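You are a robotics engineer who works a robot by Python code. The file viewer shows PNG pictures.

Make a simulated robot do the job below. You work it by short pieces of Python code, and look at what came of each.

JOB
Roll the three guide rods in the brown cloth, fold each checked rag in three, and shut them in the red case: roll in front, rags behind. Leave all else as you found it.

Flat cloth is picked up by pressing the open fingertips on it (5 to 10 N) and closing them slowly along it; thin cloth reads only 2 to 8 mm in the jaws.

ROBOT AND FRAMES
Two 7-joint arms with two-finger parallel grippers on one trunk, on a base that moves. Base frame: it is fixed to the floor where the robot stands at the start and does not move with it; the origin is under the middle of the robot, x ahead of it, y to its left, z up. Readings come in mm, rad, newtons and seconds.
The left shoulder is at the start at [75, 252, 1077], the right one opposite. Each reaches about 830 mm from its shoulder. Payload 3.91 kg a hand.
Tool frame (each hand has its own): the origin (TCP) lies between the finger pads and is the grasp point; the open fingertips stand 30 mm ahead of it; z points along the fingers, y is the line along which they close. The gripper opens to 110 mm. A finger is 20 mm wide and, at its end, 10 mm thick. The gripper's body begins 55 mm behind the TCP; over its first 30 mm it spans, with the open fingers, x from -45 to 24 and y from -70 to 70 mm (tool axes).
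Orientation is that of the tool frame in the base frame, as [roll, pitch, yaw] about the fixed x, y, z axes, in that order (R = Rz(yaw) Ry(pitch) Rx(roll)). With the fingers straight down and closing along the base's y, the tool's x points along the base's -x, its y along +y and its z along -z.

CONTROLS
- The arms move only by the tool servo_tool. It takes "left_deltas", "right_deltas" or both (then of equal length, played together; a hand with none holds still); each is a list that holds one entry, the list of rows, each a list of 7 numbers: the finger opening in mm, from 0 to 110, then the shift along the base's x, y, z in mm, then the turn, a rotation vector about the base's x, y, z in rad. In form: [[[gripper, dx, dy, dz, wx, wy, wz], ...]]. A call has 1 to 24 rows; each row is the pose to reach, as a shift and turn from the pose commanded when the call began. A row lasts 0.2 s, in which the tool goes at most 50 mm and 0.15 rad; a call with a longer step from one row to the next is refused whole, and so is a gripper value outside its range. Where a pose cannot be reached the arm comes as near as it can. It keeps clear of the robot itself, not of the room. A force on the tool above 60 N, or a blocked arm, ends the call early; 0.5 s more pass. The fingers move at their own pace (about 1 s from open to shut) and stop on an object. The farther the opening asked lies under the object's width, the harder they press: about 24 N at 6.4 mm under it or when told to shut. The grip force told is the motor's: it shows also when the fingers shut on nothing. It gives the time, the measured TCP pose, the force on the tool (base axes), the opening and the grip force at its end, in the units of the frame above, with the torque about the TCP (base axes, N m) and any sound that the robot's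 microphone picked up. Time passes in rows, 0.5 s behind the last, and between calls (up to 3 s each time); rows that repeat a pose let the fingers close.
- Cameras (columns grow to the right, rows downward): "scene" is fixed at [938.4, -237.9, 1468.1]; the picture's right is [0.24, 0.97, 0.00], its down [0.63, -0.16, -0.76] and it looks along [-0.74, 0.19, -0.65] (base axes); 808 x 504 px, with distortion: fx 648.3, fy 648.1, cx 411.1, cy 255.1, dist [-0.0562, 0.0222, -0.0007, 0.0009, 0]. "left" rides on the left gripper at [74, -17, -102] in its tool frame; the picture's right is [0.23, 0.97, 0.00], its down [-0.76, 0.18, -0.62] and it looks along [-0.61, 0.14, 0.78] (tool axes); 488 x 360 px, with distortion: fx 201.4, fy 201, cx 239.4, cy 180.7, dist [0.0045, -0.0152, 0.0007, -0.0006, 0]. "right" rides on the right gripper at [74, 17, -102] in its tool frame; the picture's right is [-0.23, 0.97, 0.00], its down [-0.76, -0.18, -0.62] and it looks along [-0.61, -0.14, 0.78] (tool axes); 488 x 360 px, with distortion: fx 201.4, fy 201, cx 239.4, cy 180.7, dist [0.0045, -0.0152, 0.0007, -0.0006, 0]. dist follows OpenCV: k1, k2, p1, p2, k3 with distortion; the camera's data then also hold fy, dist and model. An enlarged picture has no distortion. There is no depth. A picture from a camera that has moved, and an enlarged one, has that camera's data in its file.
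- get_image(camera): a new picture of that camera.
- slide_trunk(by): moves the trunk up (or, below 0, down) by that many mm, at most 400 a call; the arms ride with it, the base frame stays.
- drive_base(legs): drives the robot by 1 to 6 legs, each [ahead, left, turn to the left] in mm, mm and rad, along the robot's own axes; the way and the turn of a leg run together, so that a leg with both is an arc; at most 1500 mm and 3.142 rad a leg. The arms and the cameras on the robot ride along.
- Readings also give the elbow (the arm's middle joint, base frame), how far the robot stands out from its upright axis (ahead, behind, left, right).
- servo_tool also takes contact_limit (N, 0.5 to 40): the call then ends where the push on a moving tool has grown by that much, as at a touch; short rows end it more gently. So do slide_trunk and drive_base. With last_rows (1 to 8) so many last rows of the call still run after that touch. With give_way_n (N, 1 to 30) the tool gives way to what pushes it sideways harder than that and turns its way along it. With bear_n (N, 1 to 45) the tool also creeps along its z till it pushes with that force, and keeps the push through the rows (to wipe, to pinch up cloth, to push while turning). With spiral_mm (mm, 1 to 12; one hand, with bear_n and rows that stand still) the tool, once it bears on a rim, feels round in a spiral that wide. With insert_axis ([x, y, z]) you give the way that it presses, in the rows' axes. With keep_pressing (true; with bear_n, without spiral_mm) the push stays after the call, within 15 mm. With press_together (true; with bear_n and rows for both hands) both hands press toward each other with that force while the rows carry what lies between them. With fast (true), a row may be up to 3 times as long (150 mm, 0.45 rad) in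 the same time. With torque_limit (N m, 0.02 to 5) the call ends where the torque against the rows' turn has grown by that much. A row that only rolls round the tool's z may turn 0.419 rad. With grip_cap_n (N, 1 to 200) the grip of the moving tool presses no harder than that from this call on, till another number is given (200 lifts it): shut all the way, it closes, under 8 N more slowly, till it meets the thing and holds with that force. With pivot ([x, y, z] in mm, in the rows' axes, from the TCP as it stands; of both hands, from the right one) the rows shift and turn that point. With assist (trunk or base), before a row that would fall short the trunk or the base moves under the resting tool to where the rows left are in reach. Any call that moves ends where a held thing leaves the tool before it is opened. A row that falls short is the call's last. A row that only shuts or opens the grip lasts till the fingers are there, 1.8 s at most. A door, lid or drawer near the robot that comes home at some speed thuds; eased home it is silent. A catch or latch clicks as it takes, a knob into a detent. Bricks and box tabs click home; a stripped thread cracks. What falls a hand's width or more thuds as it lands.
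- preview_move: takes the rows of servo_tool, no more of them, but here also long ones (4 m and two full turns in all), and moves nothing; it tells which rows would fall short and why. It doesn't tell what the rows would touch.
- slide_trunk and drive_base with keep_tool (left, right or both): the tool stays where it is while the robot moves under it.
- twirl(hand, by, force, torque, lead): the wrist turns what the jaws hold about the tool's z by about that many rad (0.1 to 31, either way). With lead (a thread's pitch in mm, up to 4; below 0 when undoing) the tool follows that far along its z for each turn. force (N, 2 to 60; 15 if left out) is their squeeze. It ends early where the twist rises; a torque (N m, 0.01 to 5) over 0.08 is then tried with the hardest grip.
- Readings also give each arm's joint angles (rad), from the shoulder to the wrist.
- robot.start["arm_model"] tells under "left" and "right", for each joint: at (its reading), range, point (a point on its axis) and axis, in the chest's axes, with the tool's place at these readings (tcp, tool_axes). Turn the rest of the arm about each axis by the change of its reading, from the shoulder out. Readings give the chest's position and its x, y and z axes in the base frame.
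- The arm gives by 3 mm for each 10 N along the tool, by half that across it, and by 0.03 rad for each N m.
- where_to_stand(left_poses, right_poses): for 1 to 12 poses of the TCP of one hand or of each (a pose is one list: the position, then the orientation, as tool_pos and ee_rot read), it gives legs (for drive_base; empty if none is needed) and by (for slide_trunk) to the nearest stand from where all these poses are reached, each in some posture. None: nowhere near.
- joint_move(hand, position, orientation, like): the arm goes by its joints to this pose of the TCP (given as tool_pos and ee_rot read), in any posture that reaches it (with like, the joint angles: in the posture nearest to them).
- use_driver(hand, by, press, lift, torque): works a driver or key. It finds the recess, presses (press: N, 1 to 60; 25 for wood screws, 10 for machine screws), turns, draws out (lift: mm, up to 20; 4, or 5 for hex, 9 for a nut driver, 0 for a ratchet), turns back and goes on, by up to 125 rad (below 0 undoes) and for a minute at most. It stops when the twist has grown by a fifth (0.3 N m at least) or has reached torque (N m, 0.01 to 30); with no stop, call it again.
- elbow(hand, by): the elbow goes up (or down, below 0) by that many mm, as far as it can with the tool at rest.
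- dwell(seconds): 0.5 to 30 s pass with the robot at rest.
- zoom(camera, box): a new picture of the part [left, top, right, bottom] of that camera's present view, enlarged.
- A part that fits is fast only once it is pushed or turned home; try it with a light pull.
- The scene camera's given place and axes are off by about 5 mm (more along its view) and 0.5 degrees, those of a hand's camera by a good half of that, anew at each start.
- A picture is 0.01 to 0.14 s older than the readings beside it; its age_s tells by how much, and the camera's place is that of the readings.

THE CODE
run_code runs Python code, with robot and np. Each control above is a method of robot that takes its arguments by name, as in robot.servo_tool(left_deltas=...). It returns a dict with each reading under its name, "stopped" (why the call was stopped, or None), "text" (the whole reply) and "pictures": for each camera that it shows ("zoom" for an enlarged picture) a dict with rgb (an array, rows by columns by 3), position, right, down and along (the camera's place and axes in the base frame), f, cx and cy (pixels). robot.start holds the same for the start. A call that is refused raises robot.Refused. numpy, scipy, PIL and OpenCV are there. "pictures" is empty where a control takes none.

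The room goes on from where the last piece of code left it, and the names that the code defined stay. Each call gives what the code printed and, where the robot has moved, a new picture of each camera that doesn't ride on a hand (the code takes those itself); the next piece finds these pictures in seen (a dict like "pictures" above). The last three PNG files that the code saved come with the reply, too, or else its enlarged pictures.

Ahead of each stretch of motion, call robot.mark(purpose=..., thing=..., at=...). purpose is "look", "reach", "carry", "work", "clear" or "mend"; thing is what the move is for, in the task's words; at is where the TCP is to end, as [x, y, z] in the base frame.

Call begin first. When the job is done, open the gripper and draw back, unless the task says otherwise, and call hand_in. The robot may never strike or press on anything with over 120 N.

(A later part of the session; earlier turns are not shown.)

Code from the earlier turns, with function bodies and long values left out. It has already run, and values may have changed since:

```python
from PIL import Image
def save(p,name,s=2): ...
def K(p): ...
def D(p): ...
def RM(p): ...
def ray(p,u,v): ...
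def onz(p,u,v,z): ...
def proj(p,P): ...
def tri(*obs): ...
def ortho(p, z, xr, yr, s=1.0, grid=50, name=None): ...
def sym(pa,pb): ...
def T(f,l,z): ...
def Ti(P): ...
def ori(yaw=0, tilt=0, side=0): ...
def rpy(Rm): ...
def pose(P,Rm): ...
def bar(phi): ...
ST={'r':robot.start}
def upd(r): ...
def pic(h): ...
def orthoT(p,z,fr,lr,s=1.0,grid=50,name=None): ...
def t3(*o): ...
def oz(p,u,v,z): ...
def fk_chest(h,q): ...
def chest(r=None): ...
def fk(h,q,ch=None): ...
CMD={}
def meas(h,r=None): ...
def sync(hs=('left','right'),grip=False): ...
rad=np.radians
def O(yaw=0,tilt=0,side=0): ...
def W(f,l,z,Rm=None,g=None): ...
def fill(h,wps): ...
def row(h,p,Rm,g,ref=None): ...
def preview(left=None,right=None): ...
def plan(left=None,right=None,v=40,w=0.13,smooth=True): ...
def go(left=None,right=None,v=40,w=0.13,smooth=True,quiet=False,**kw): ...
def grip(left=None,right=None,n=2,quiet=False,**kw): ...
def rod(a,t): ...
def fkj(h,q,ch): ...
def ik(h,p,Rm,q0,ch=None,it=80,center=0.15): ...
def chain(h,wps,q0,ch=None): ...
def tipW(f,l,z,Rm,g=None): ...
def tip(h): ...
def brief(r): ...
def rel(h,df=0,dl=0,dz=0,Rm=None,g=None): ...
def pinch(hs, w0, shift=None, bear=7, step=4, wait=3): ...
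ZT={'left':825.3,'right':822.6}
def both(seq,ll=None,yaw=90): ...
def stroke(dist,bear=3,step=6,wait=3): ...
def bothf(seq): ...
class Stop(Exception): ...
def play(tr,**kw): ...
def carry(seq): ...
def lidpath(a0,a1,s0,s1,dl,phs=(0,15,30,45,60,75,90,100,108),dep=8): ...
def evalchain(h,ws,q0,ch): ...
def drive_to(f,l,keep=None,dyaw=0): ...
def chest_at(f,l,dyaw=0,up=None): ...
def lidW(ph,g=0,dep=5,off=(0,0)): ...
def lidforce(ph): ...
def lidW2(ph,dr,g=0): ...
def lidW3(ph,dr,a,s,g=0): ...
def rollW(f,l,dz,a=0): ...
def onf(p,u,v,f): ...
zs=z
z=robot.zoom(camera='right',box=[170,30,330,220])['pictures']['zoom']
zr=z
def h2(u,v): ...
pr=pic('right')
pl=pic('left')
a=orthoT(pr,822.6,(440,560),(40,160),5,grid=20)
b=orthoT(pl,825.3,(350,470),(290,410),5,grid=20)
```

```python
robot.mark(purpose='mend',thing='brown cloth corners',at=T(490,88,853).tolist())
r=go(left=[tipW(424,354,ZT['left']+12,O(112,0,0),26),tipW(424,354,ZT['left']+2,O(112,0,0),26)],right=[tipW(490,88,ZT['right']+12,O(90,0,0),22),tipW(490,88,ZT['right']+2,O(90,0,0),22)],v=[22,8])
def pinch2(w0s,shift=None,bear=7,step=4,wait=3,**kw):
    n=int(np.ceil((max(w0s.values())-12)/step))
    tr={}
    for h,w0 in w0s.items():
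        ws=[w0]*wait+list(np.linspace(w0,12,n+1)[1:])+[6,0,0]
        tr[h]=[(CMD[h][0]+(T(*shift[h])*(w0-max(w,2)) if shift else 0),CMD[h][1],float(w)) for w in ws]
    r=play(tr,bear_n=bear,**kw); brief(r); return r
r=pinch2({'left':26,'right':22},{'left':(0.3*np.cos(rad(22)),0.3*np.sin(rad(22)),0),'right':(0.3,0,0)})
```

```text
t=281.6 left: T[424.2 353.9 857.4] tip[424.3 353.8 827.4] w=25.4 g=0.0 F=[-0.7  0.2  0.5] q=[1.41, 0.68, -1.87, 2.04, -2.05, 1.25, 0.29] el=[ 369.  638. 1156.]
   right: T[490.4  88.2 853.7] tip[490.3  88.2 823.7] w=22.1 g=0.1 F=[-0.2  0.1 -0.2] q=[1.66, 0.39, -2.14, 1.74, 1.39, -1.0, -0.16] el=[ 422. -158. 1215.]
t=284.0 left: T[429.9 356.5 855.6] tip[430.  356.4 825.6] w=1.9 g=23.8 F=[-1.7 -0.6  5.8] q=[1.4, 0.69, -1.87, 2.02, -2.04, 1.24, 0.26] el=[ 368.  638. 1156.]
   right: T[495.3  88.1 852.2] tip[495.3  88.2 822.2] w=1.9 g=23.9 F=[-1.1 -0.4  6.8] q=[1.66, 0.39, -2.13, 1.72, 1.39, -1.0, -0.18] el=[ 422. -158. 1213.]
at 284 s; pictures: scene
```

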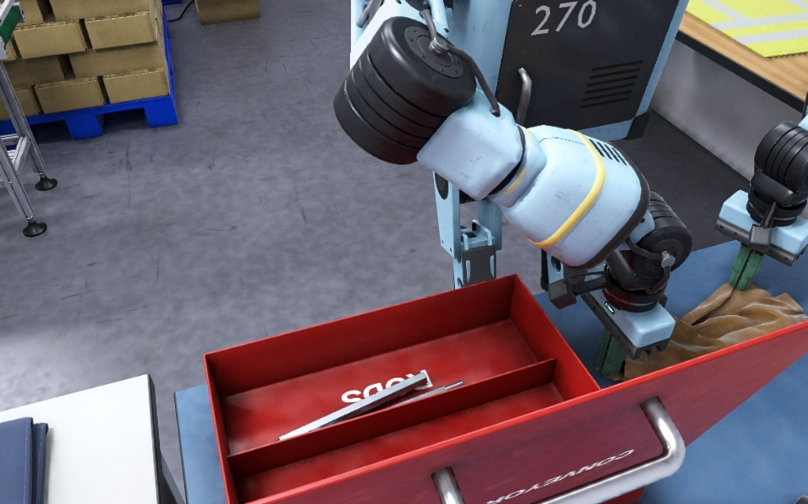

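```python
robot.mark(purpose='mend',thing='brown cloth',at=T(570,100,1040).tolist())
for h in CMD: CMD[h]=(CMD[h][0],CMD[h][1],0)
r=go(left=[tipW(445,364,870,O(105,0,0)),tipW(505,380,940,O(94,0,0)),tipW(565,388,1010,O(90,0,0))],right=[tipW(492,88,850,O(90,0,0)),tipW(515,94,925,O(90,0,0)),tipW(565,100,1007,O(90,0,0))],v=18)
pr=pic('right'); pl=pic('left'); save(pl,'l.png',2); save(pr,'r.png',2)
z=robot.zoom(camera='scene',box=[560,150,808,400])['pictures']['zoom']; save(z,'z.png',2); zs=z
```

```text
t=287.2 left: T[ 565.3  387.5 1038.2] tip[ 565.2  387.3 1008.2] w=1.6 g=23.6 F=[-0.8 -4.1  0.5] q=[1.76, 0.69, -1.68, 1.73, -1.56, 1.47, -0.52] el=[ 387.  639. 1257.]
   right: T[ 565.6  100.5 1034.9] tip[ 565.5  100.6 1004.9] w=1.9 g=23.8 F=[ 0.1  4.5 -0.3] q=[1.94, 0.4, -1.93, 1.63, 1.75, -1.28, -0.42] el=[ 420. -159. 1306.]
at 288 s; pictures: scene, l.png, r.png, z.png
```

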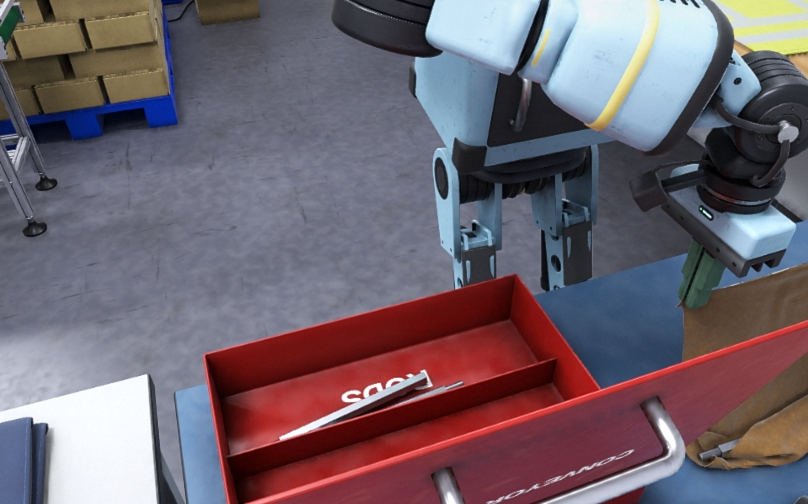

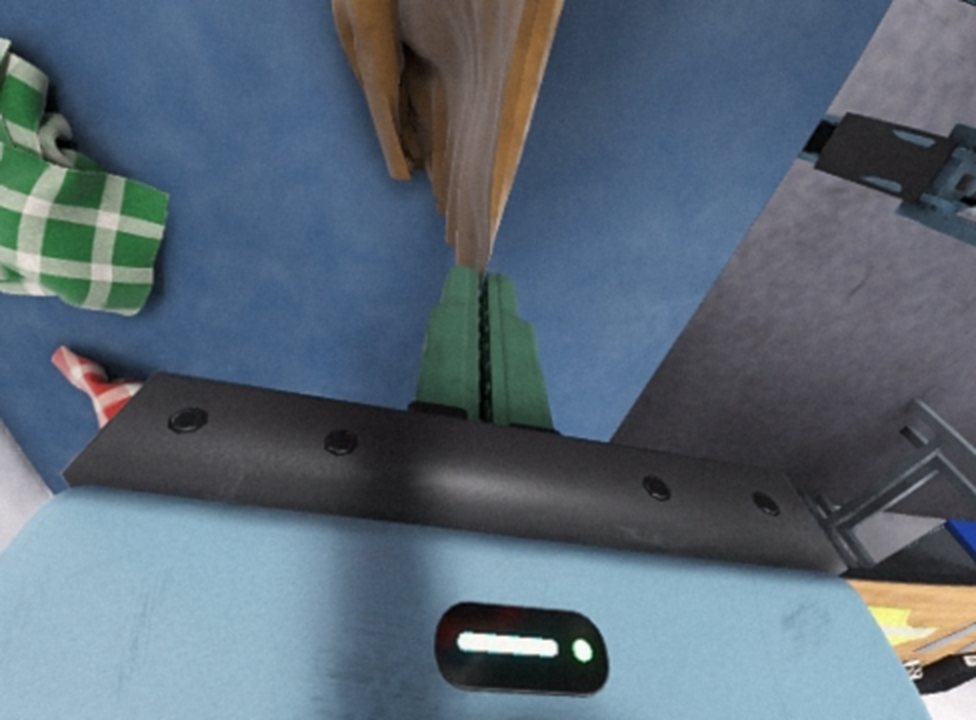

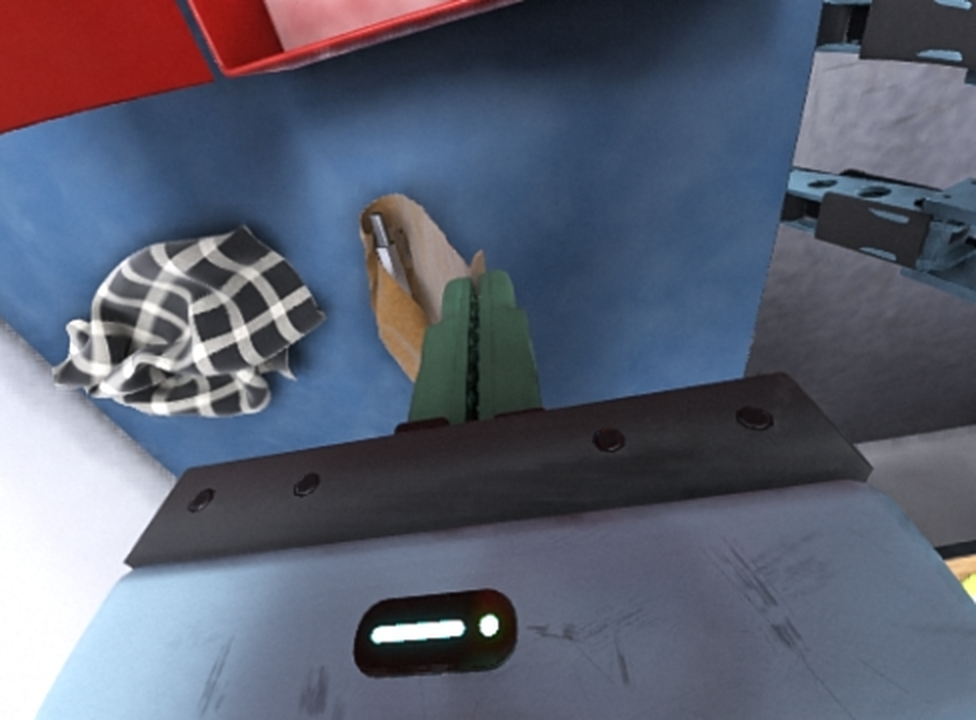

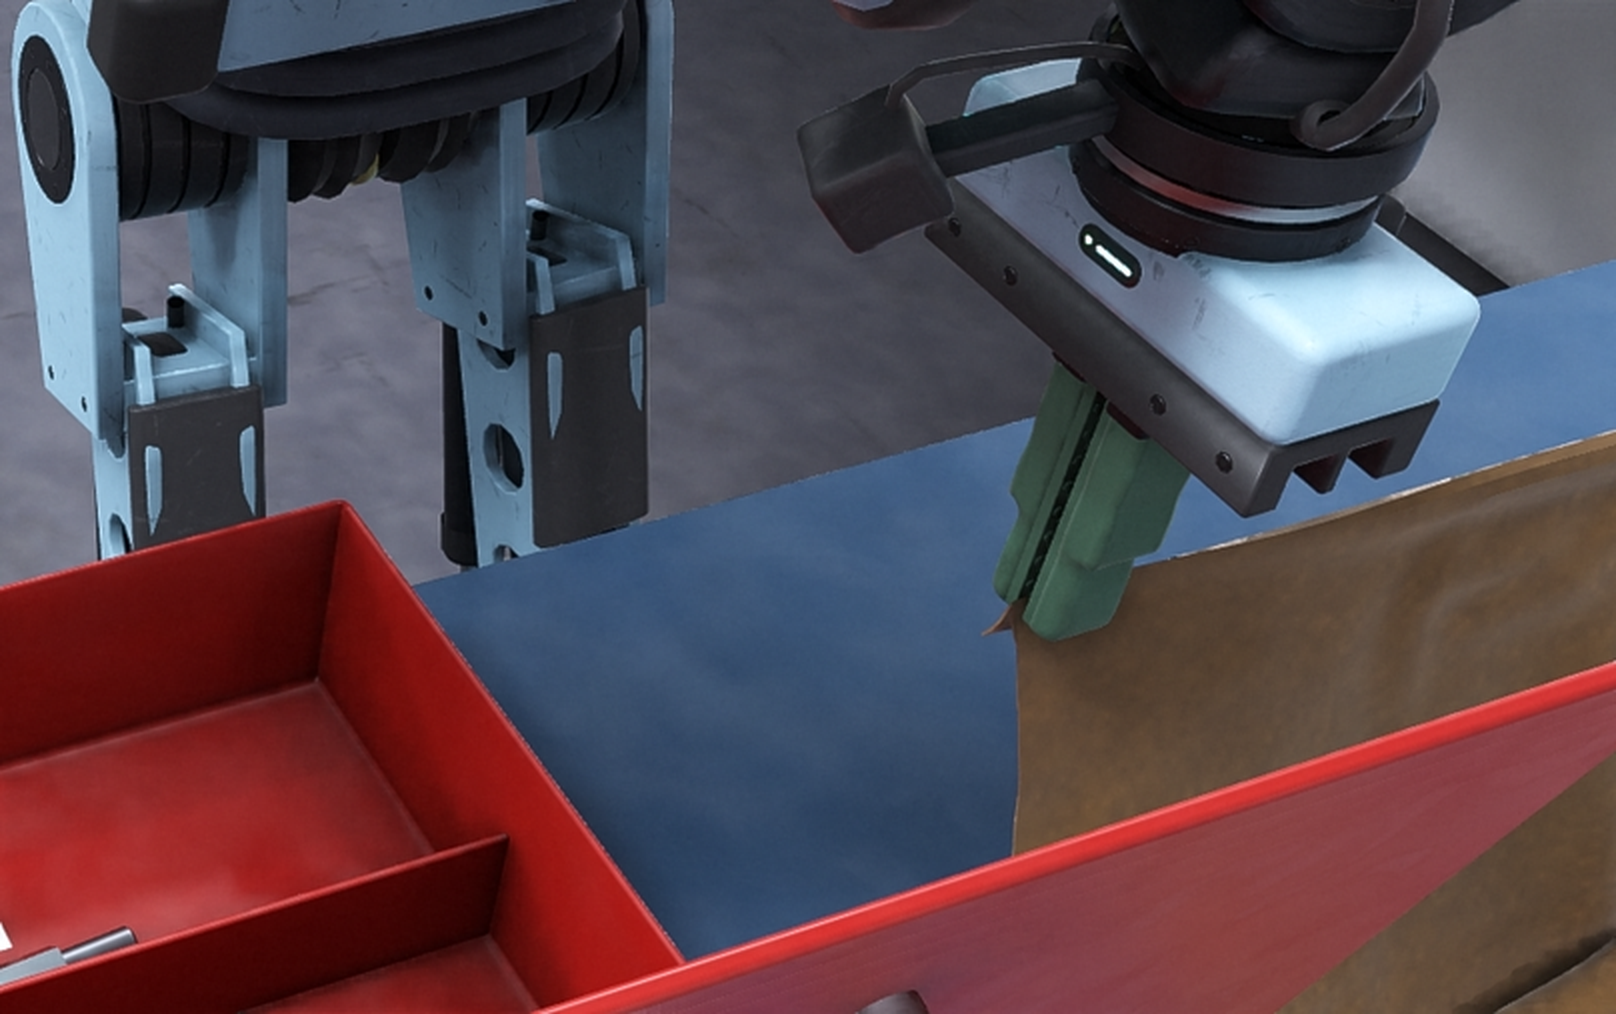

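```python
z=robot.zoom(camera='scene',box=[668,370,808,490])['pictures']['zoom']; save(z,'z.png',2); zs=z
z=robot.zoom(camera='right',box=[165,85,265,195])['pictures']['zoom']; save(z,'z1.png',2); zr=z
z=robot.zoom(camera='left',box=[150,0,300,140])['pictures']['zoom']; save(z,'z2.png',2); zl=z
print(oz(pr,*h2(376,217),831),oz(pr,*h2(392,270),831),oz(pl,*h2(400,180),828))
```

```text
[647.5 112.4 831. ] [651.2 156.2 831. ] [620. 404. 828.]
at 288 s; pictures: z.png, z1.png, z2.png
```

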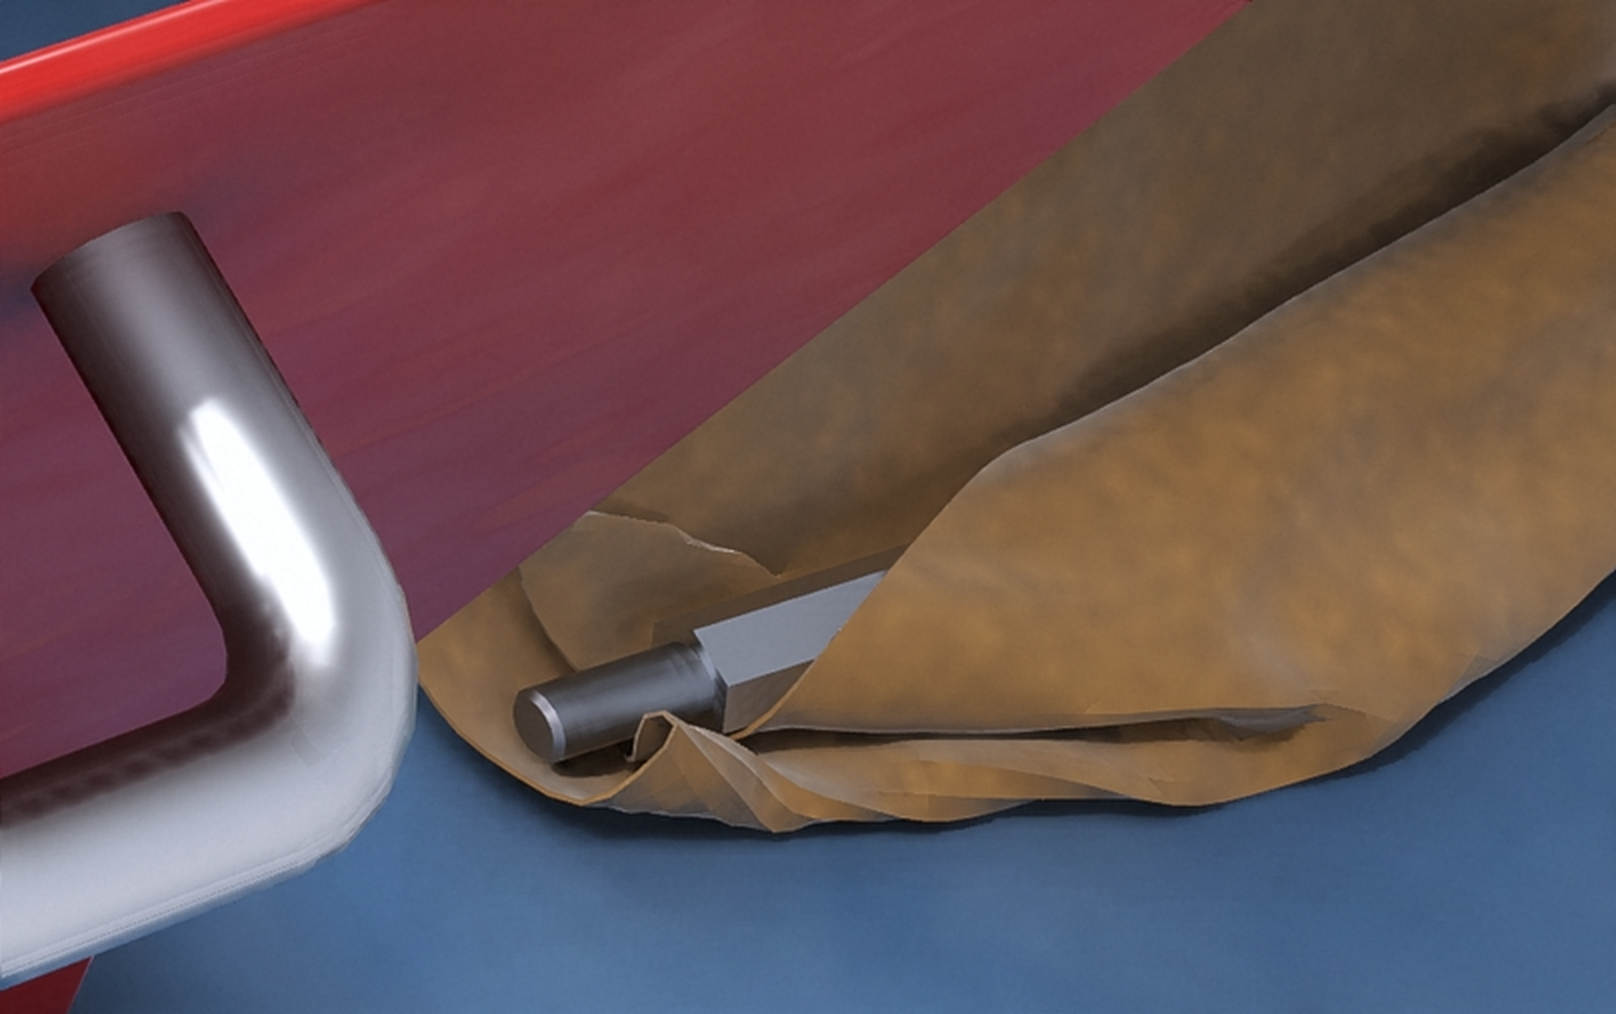

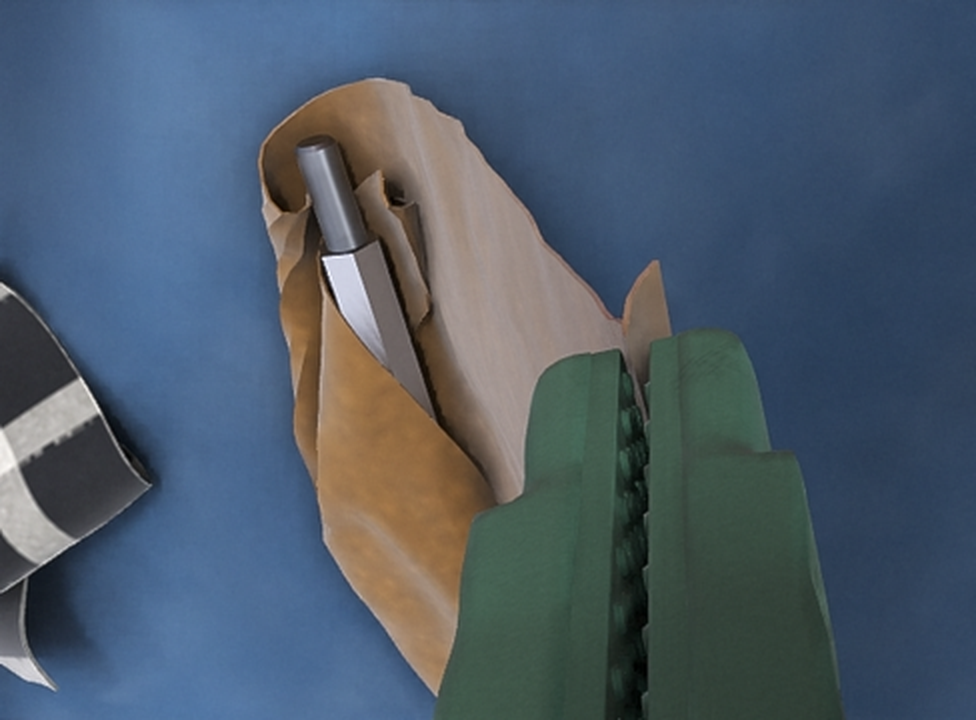

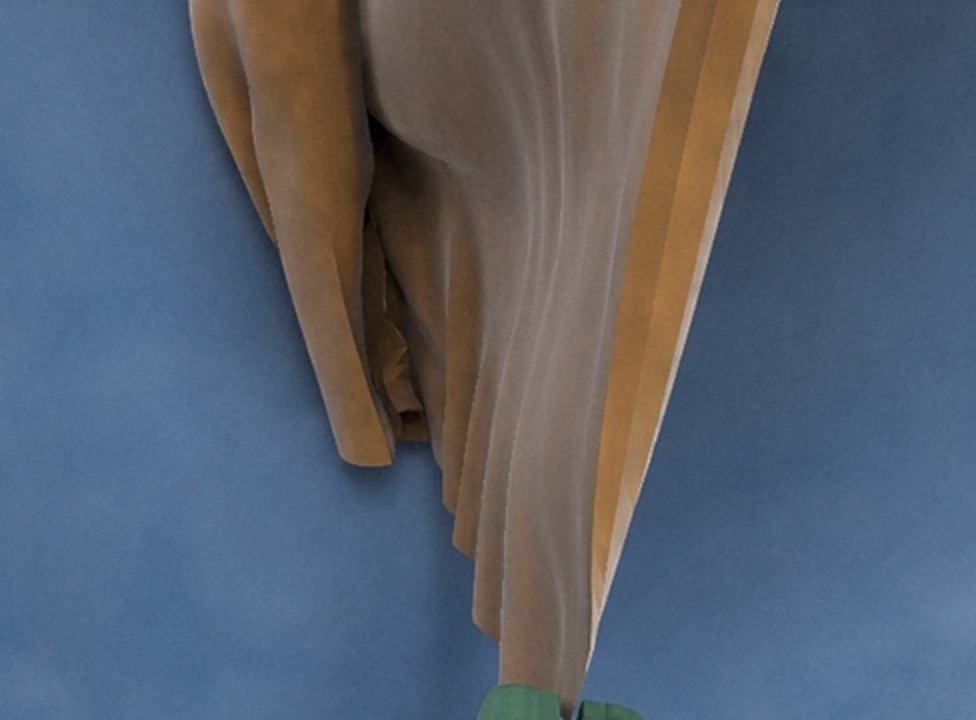

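```python
robot.mark(purpose='mend',thing='brown cloth',at=T(535,102,1110).tolist())
r=go(left=[tipW(535,386,1081,O(90,0,0))],right=[tipW(535,101,1078,O(90,0,0))],v=16)
z=robot.zoom(camera='scene',box=[668,350,808,490])['pictures']['zoom']; save(z,'z.png',1); zs=z
z=robot.zoom(camera='right',box=[165,70,275,195])['pictures']['zoom']; save(z,'z1.png',2); zr=z
z=robot.zoom(camera='left',box=[150,0,300,140])['pictures']['zoom']; save(z,'z2.png',2); zl=z
```

```text
t=289.5 left: T[ 535.8  386.2 1108.4] tip[ 535.8  386.2 1078.4] w=1.6 g=23.6 F=[-0.5 -2.5  0.1] q=[1.87, 0.73, -1.61, 1.85, -1.46, 1.59, -0.45] el=[ 376.  650. 1288.]
   right: T[ 535.6  101.3 1105.2] tip[ 535.4  101.3 1075.2] w=1.9 g=23.9 F=[-0.   2.6 -0.3] q=[2.06, 0.45, -1.86, 1.75, 1.84, -1.38, -0.35] el=[ 405. -174. 1345.]
at 290 s; pictures: scene, z.png, z1.png, z2.png
```

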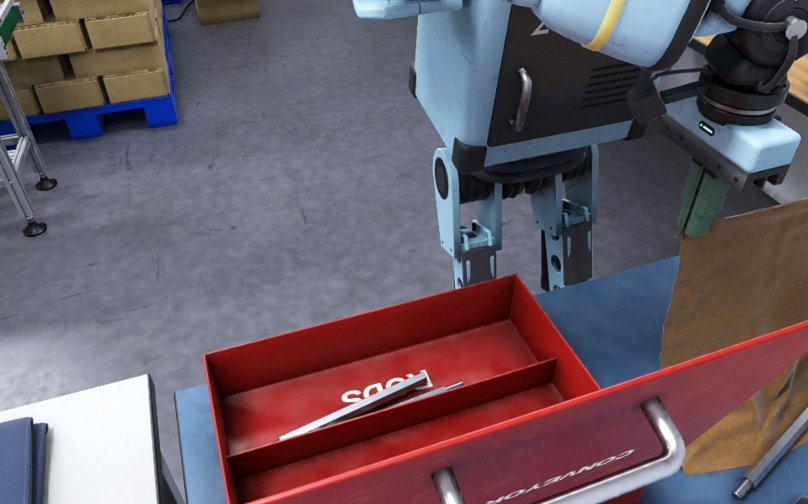

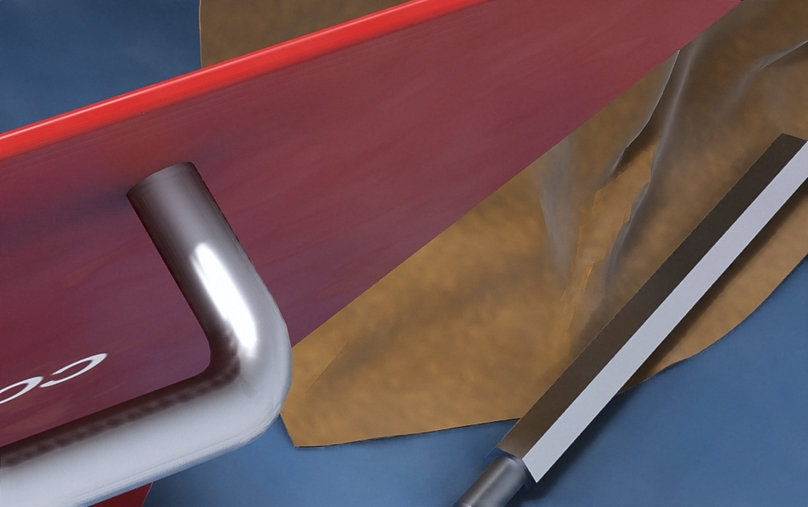

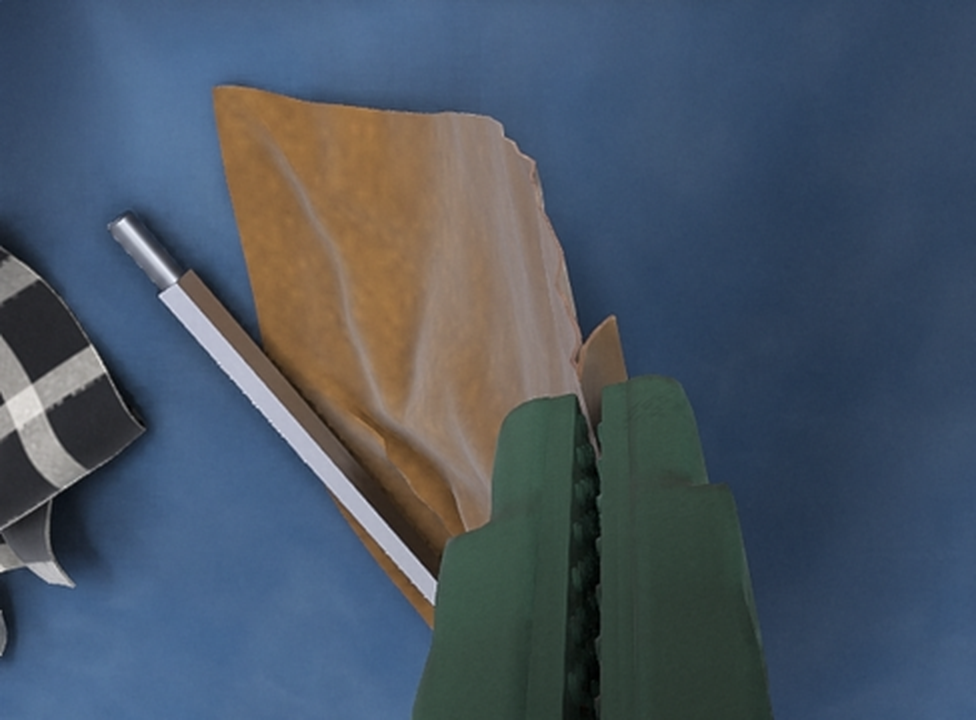

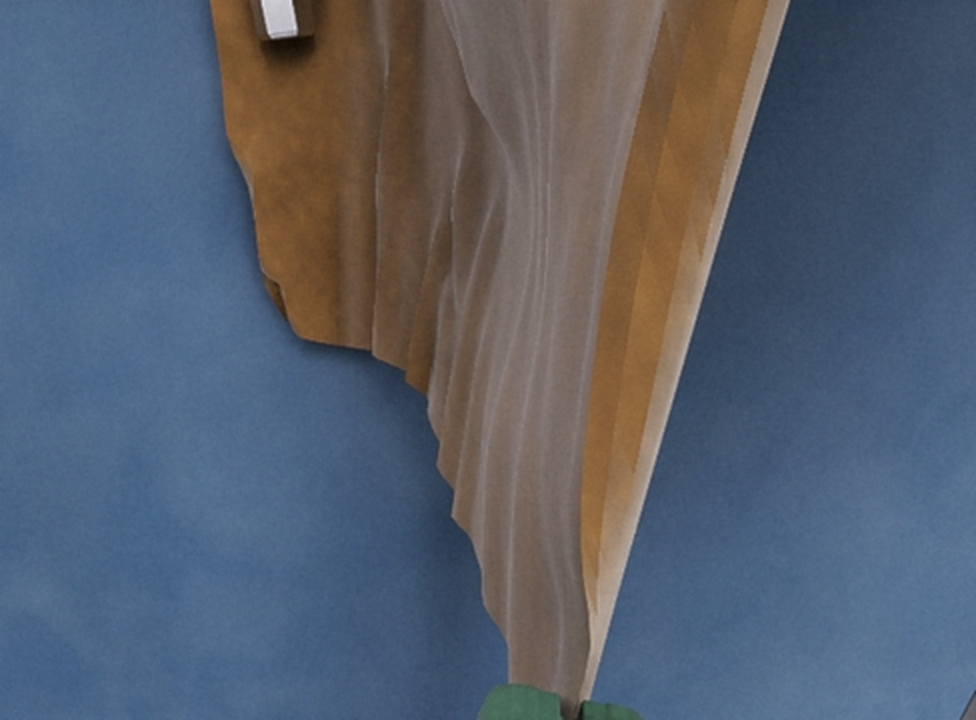

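```python
print('C4',oz(zr,*h2(216,87),823),'edge',oz(zr,*h2(262,345),823),'side',oz(zr,*h2(450,112),823))
print('rod pin',oz(zr,*h2(120,218),830),'rod',oz(zr,*h2(170,290),836),oz(zr,*h2(425,585),836))
print('left: rod end',oz(zl,*h2(283,36),840),'C3',oz(zl,*h2(298,340),826),oz(zl,*h2(262,270),826),oz(zl,*h2(215,30),826))
z=robot.zoom(camera='scene',box=[738,350,808,450])['pictures']['zoom']; save(z,'z.png',2)
```

```text
C4 [653.1  88.8 823. ] edge [673.3 171.2 823. ] side [585.  111.9 823. ]
rod pin [697.7 117.3 830. ] rod [690.  141.3 836. ] [645.7 275.7 836. ]
left: rod end [631.4 314.4 840. ] C3 [624.6 390.4 826. ] [637.2 373.2 826. ] [653.3 317.6 826. ]
at 290 s; pictures: z.png
```

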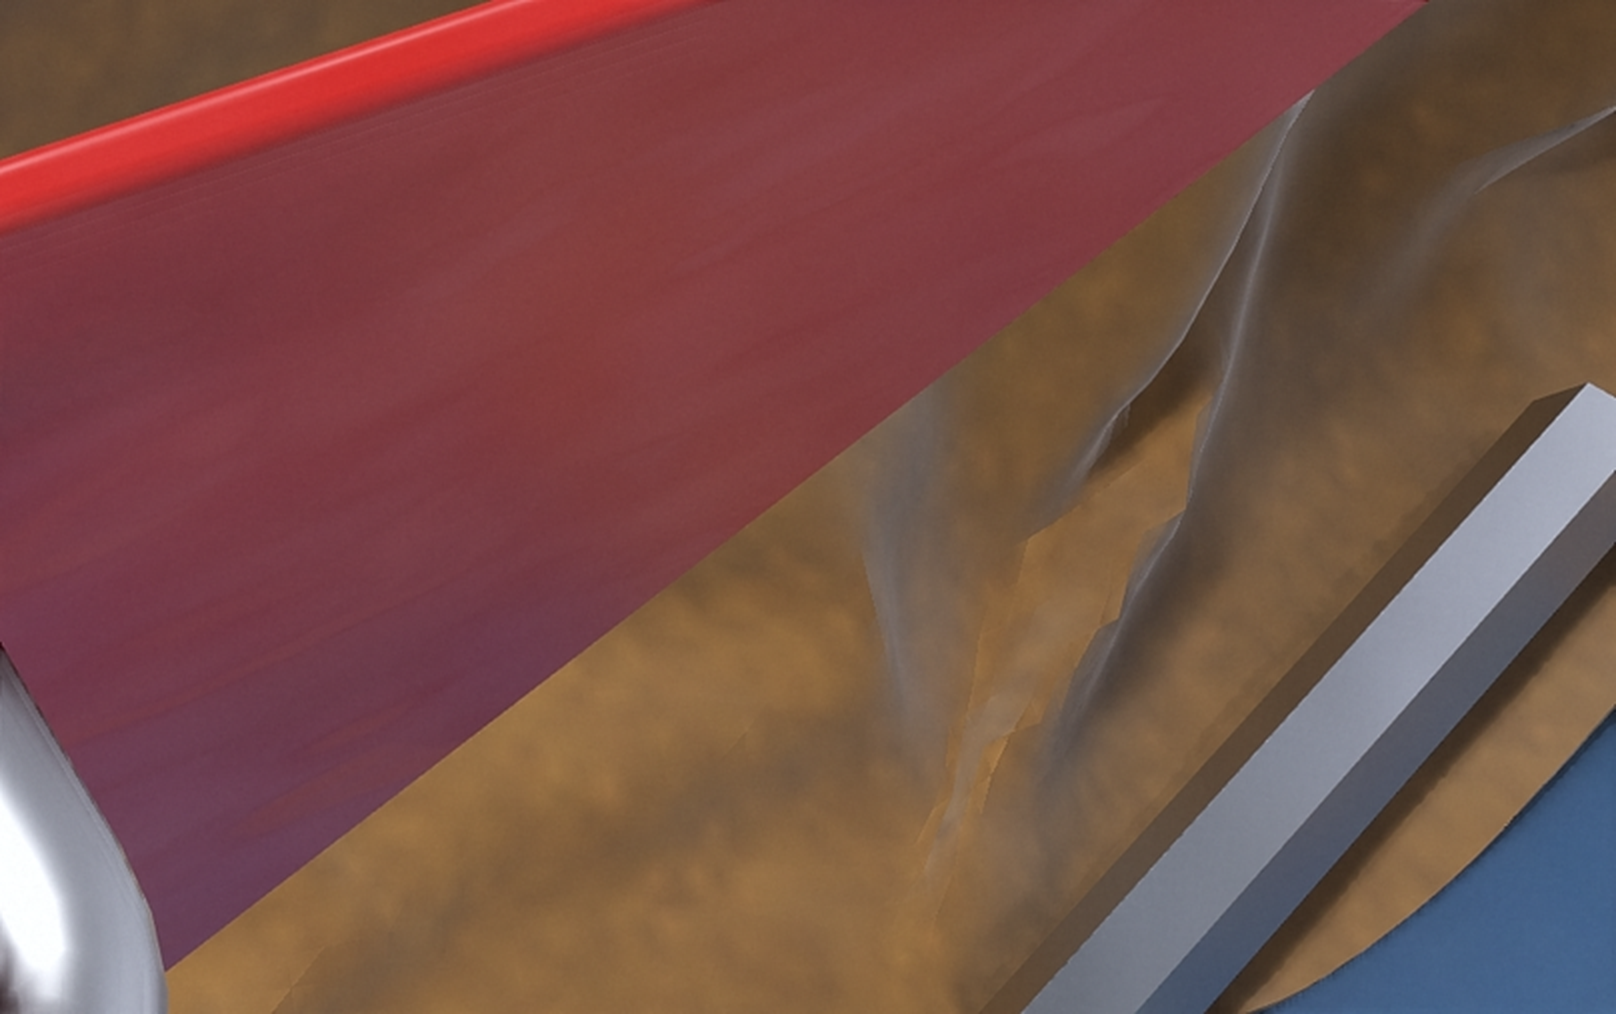

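```python
LL={'left':385,'right':101}
seq=[(490,215,0,0),(430,150,-4,0),(378,76,-8,0),(343,10,-12,0)]
P=both(seq)
for h in P: chain(h,P[h],np.array(ST['r'][h+'_joint angles']))
pv=preview(**P)
```

```text
[ 491.  385. 1070.] [ 1.91  0.78 -1.76  2.04 -1.49  1.46 -0.33] err 0 margin 0.48 [ 364.  664. 1293.]
   [ 434.  385. 1005.] [ 1.73  0.83 -1.76  2.19 -1.62  1.43 -0.21] err 0 margin 0.33 [ 357.  676. 1247.]
   [384. 385. 931.] [ 1.49  0.84 -1.77  2.23 -1.8   1.4  -0.15] err 0 margin 0.28 [ 346.  679. 1188.]
   [351. 385. 865.] [ 1.27  0.83 -1.76  2.17 -1.93  1.37 -0.17] err 0 margin 0.34 [ 330.  675. 1138.]
   [ 489.  101. 1068.] [ 1.88  0.52 -1.73  1.94  1.66 -1.44 -0.17] err 0 margin 0.56 [ 407. -194. 1294.]
   [ 431.  101. 1003.] [ 1.73  0.54 -1.76  2.08  1.54 -1.41 -0.04] err 0 margin 0.43 [ 407. -201. 1245.]
   [381. 101. 928.] [ 1.5   0.54 -1.78  2.13  1.37 -1.39  0.04] err 0 margin 0.39 [ 398. -201. 1179.]
   [348. 101. 862.] [ 1.29  0.54 -1.78  2.07  1.23 -1.39  0.01] err 0 margin 0.45 [ 376. -199. 1118.]
every row is in reach
at 290 s; pictures: scene
```

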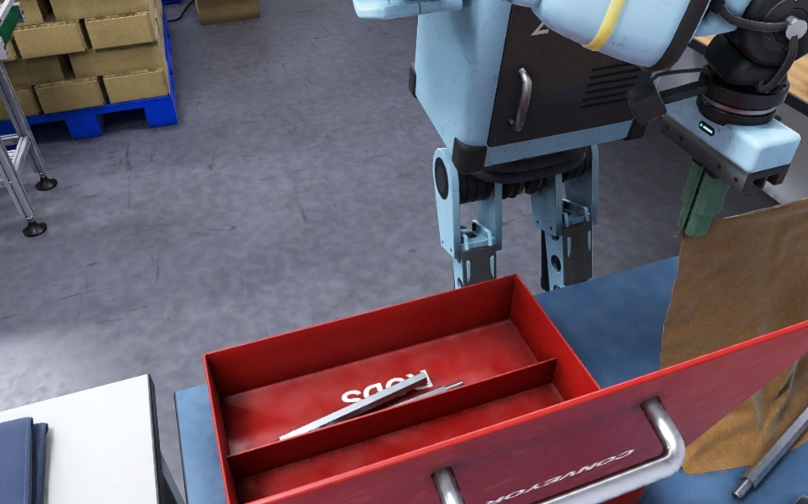

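```python
robot.mark(purpose='mend',thing='brown cloth',at=T(348,101,862).tolist())
r=go(**P,v=22)
pr=pic('right'); pl=pic('left')
orthoT(pr,823,(320,740),(30,450),2,name='o.png'); orthoT(pl,825,(320,740),(150,500),2,name='o2.png')
```

```text
t=293.9 left: T[351.4 384.7 861.9] tip[345.2 384.8 832.6] w=1.6 g=23.8 F=[-0.3 -1.4  0.7] q=[1.41, 0.79, -1.93, 2.16, -1.89, 1.26, -0.13] el=[ 349.  668. 1163.]
   right: T[348.5 101.6 858.8] tip[342.3 101.4 829.4] w=1.9 g=23.7 F=[-0.   1.9 -0.4] q=[1.63, 0.4, -2.17, 2.06, 1.38, -1.04, 0.11] el=[ 421. -160. 1204.]
at 294 s; pictures: scene, o.png, o2.png
```

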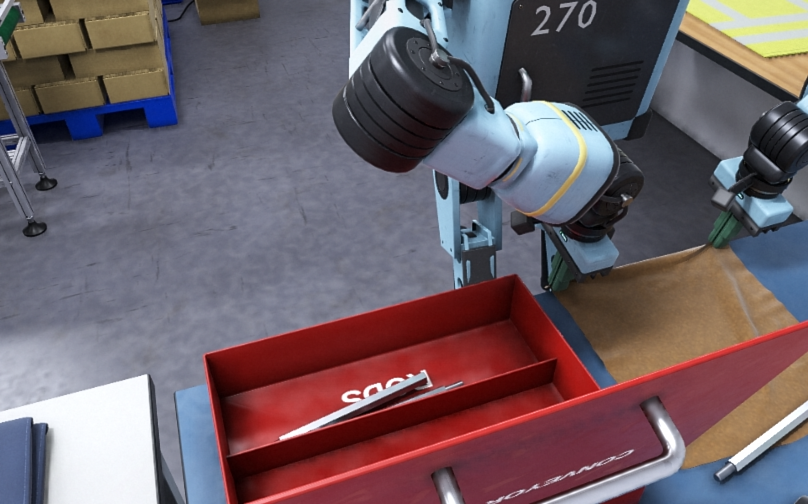

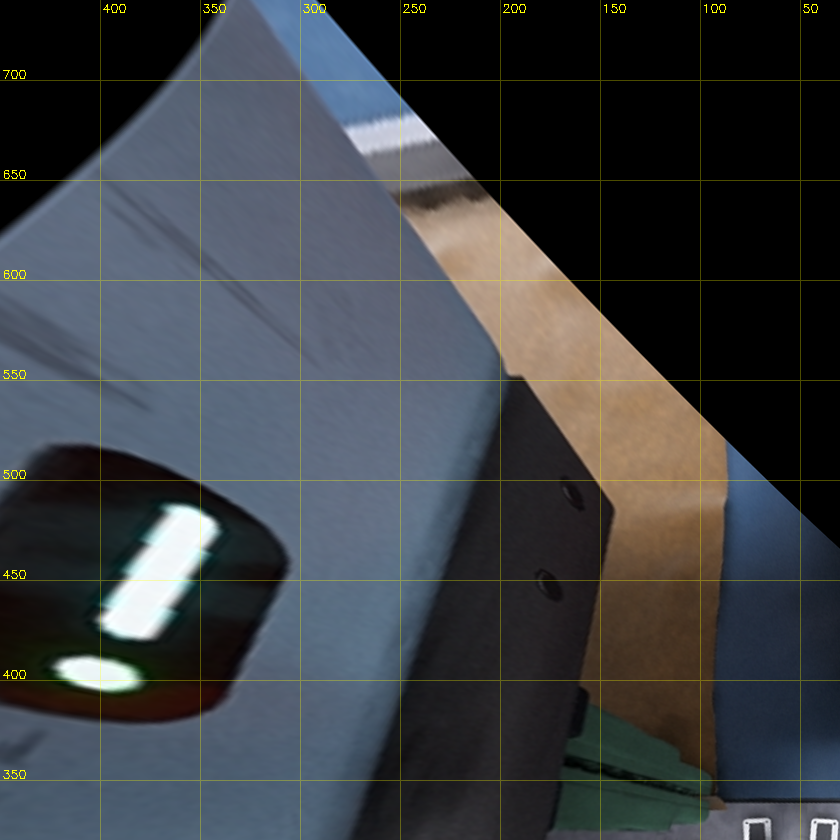

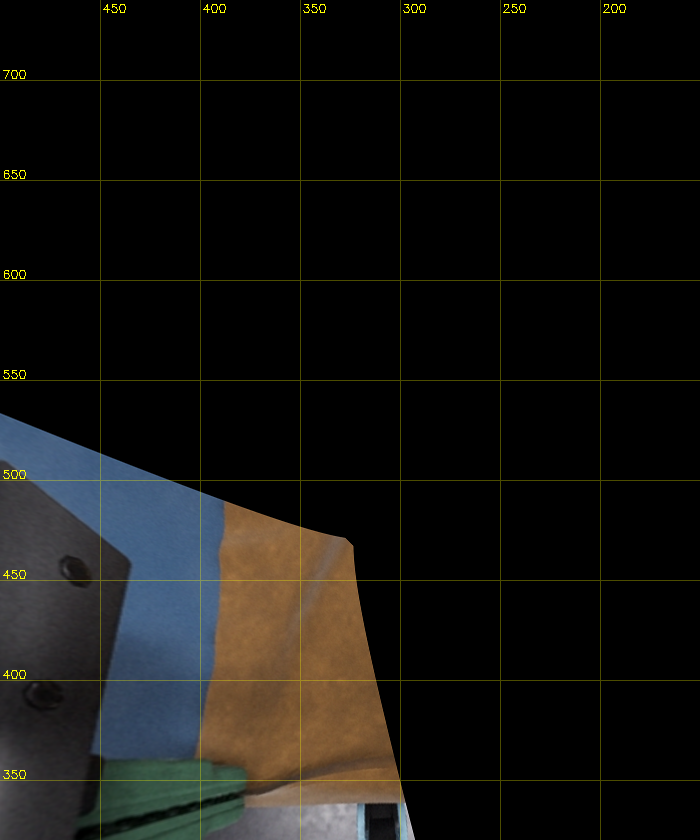

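```python
robot.mark(purpose='mend',thing='guide rods',at=T(440,-175,990).tolist())
grip(left=26,right=26,n=1,quiet=True)
r=go(left=[tipW(345,386,865,O(90,-12,0),26),tipW(430,370,930,O(92,-4,0),28),tipW(540,335,950,O(98,0,0),30),tipW(590,315,945,O(102,0,0),30)],
     right=[tipW(342,100,865,O(90,-12,0),26),tipW(375,70,950,O(90,-6,3),28),tipW(420,-60,975,O(90,0,8),30),tipW(440,-175,960,O(90,0,10),30)],v=[20,36,40,36])
pr=pic('right'); pl=pic('left'); ps=pic('scene')
save(pr,'r.png',2); orthoT(pl,826,(400,740),(60,460),2,name='o2.png')
orthoT(pr,836,(380,520),(-390,-70),3.5,grid=20,name='o.png')
```

```text
t=297.3 left: T[590.3 315.  972.6] tip[590.3 314.9 942.6] w=28.6 g=0.0 F=[-0.8  0.5  0.3] q=[1.63, 0.45, -1.7, 1.51, -1.65, 1.4, -0.28] el=[ 422.  568. 1218.]
   right: T[ 440.5 -180.9  986.9] tip[ 440.4 -175.8  957.3] w=28.9 g=0.2 F=[ 0.   0.3 -0.1] q=[2.02, 1.38, -2.14, 2.07, 1.62, -1.19, -0.94] el=[ 194. -375. 1261.]
at 297 s; pictures: scene, r.png, o2.png, o.png
```

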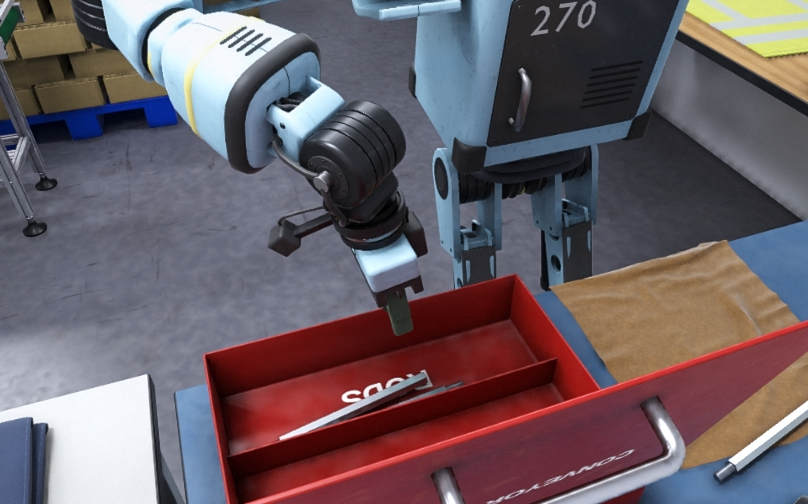

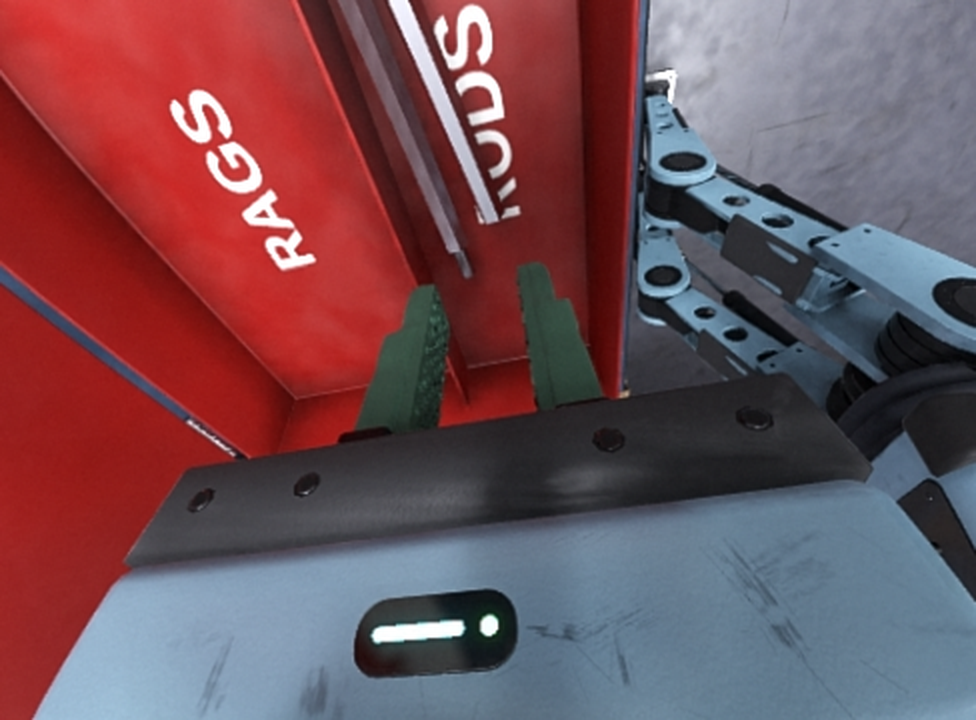

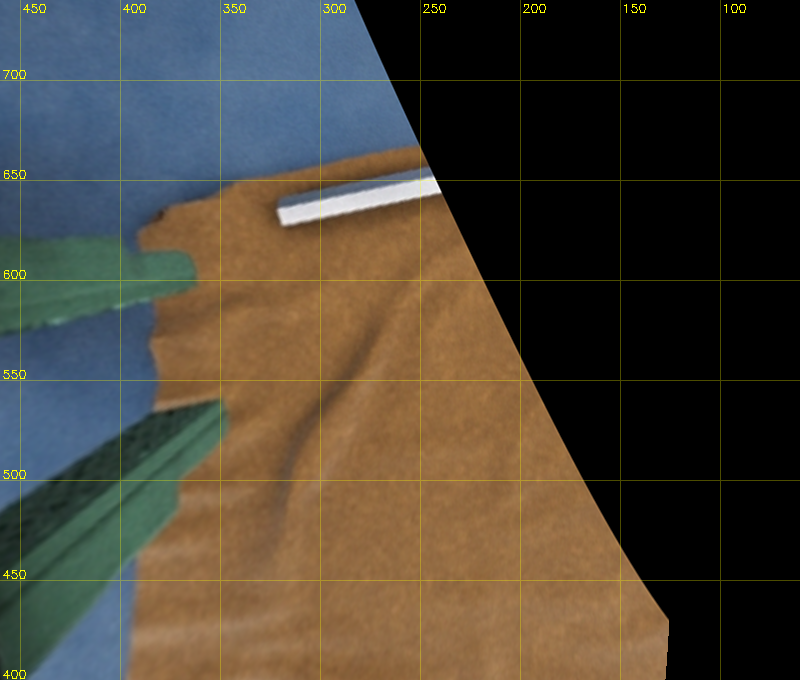

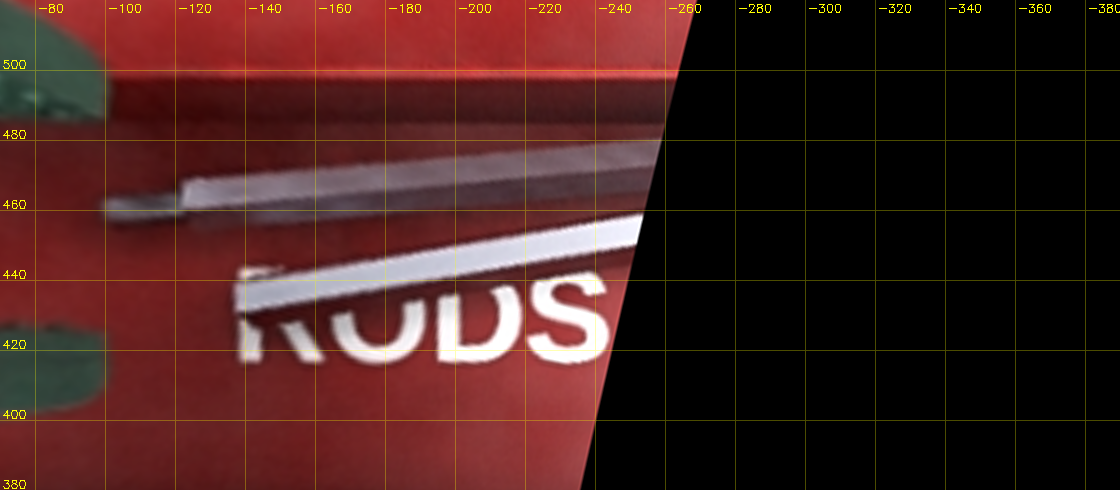

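```python
zr=robot.zoom(camera='right',box=[140,0,290,150])['pictures']['zoom']
im=orthoT(zr,840,(410,505),(-270,-90),6,grid=10,name='o.png')
print(Ti(zr['position']))
zs=robot.zoom(camera='scene',box=[540,230,808,500])['pictures']['zoom']
orthoT(zs,823,(310,730),(40,440),2,name='o2.png')
```

```text
[ 423.96312643 -270.22316228 1075.8       ]
at 297 s; pictures: o.png, o2.png
```

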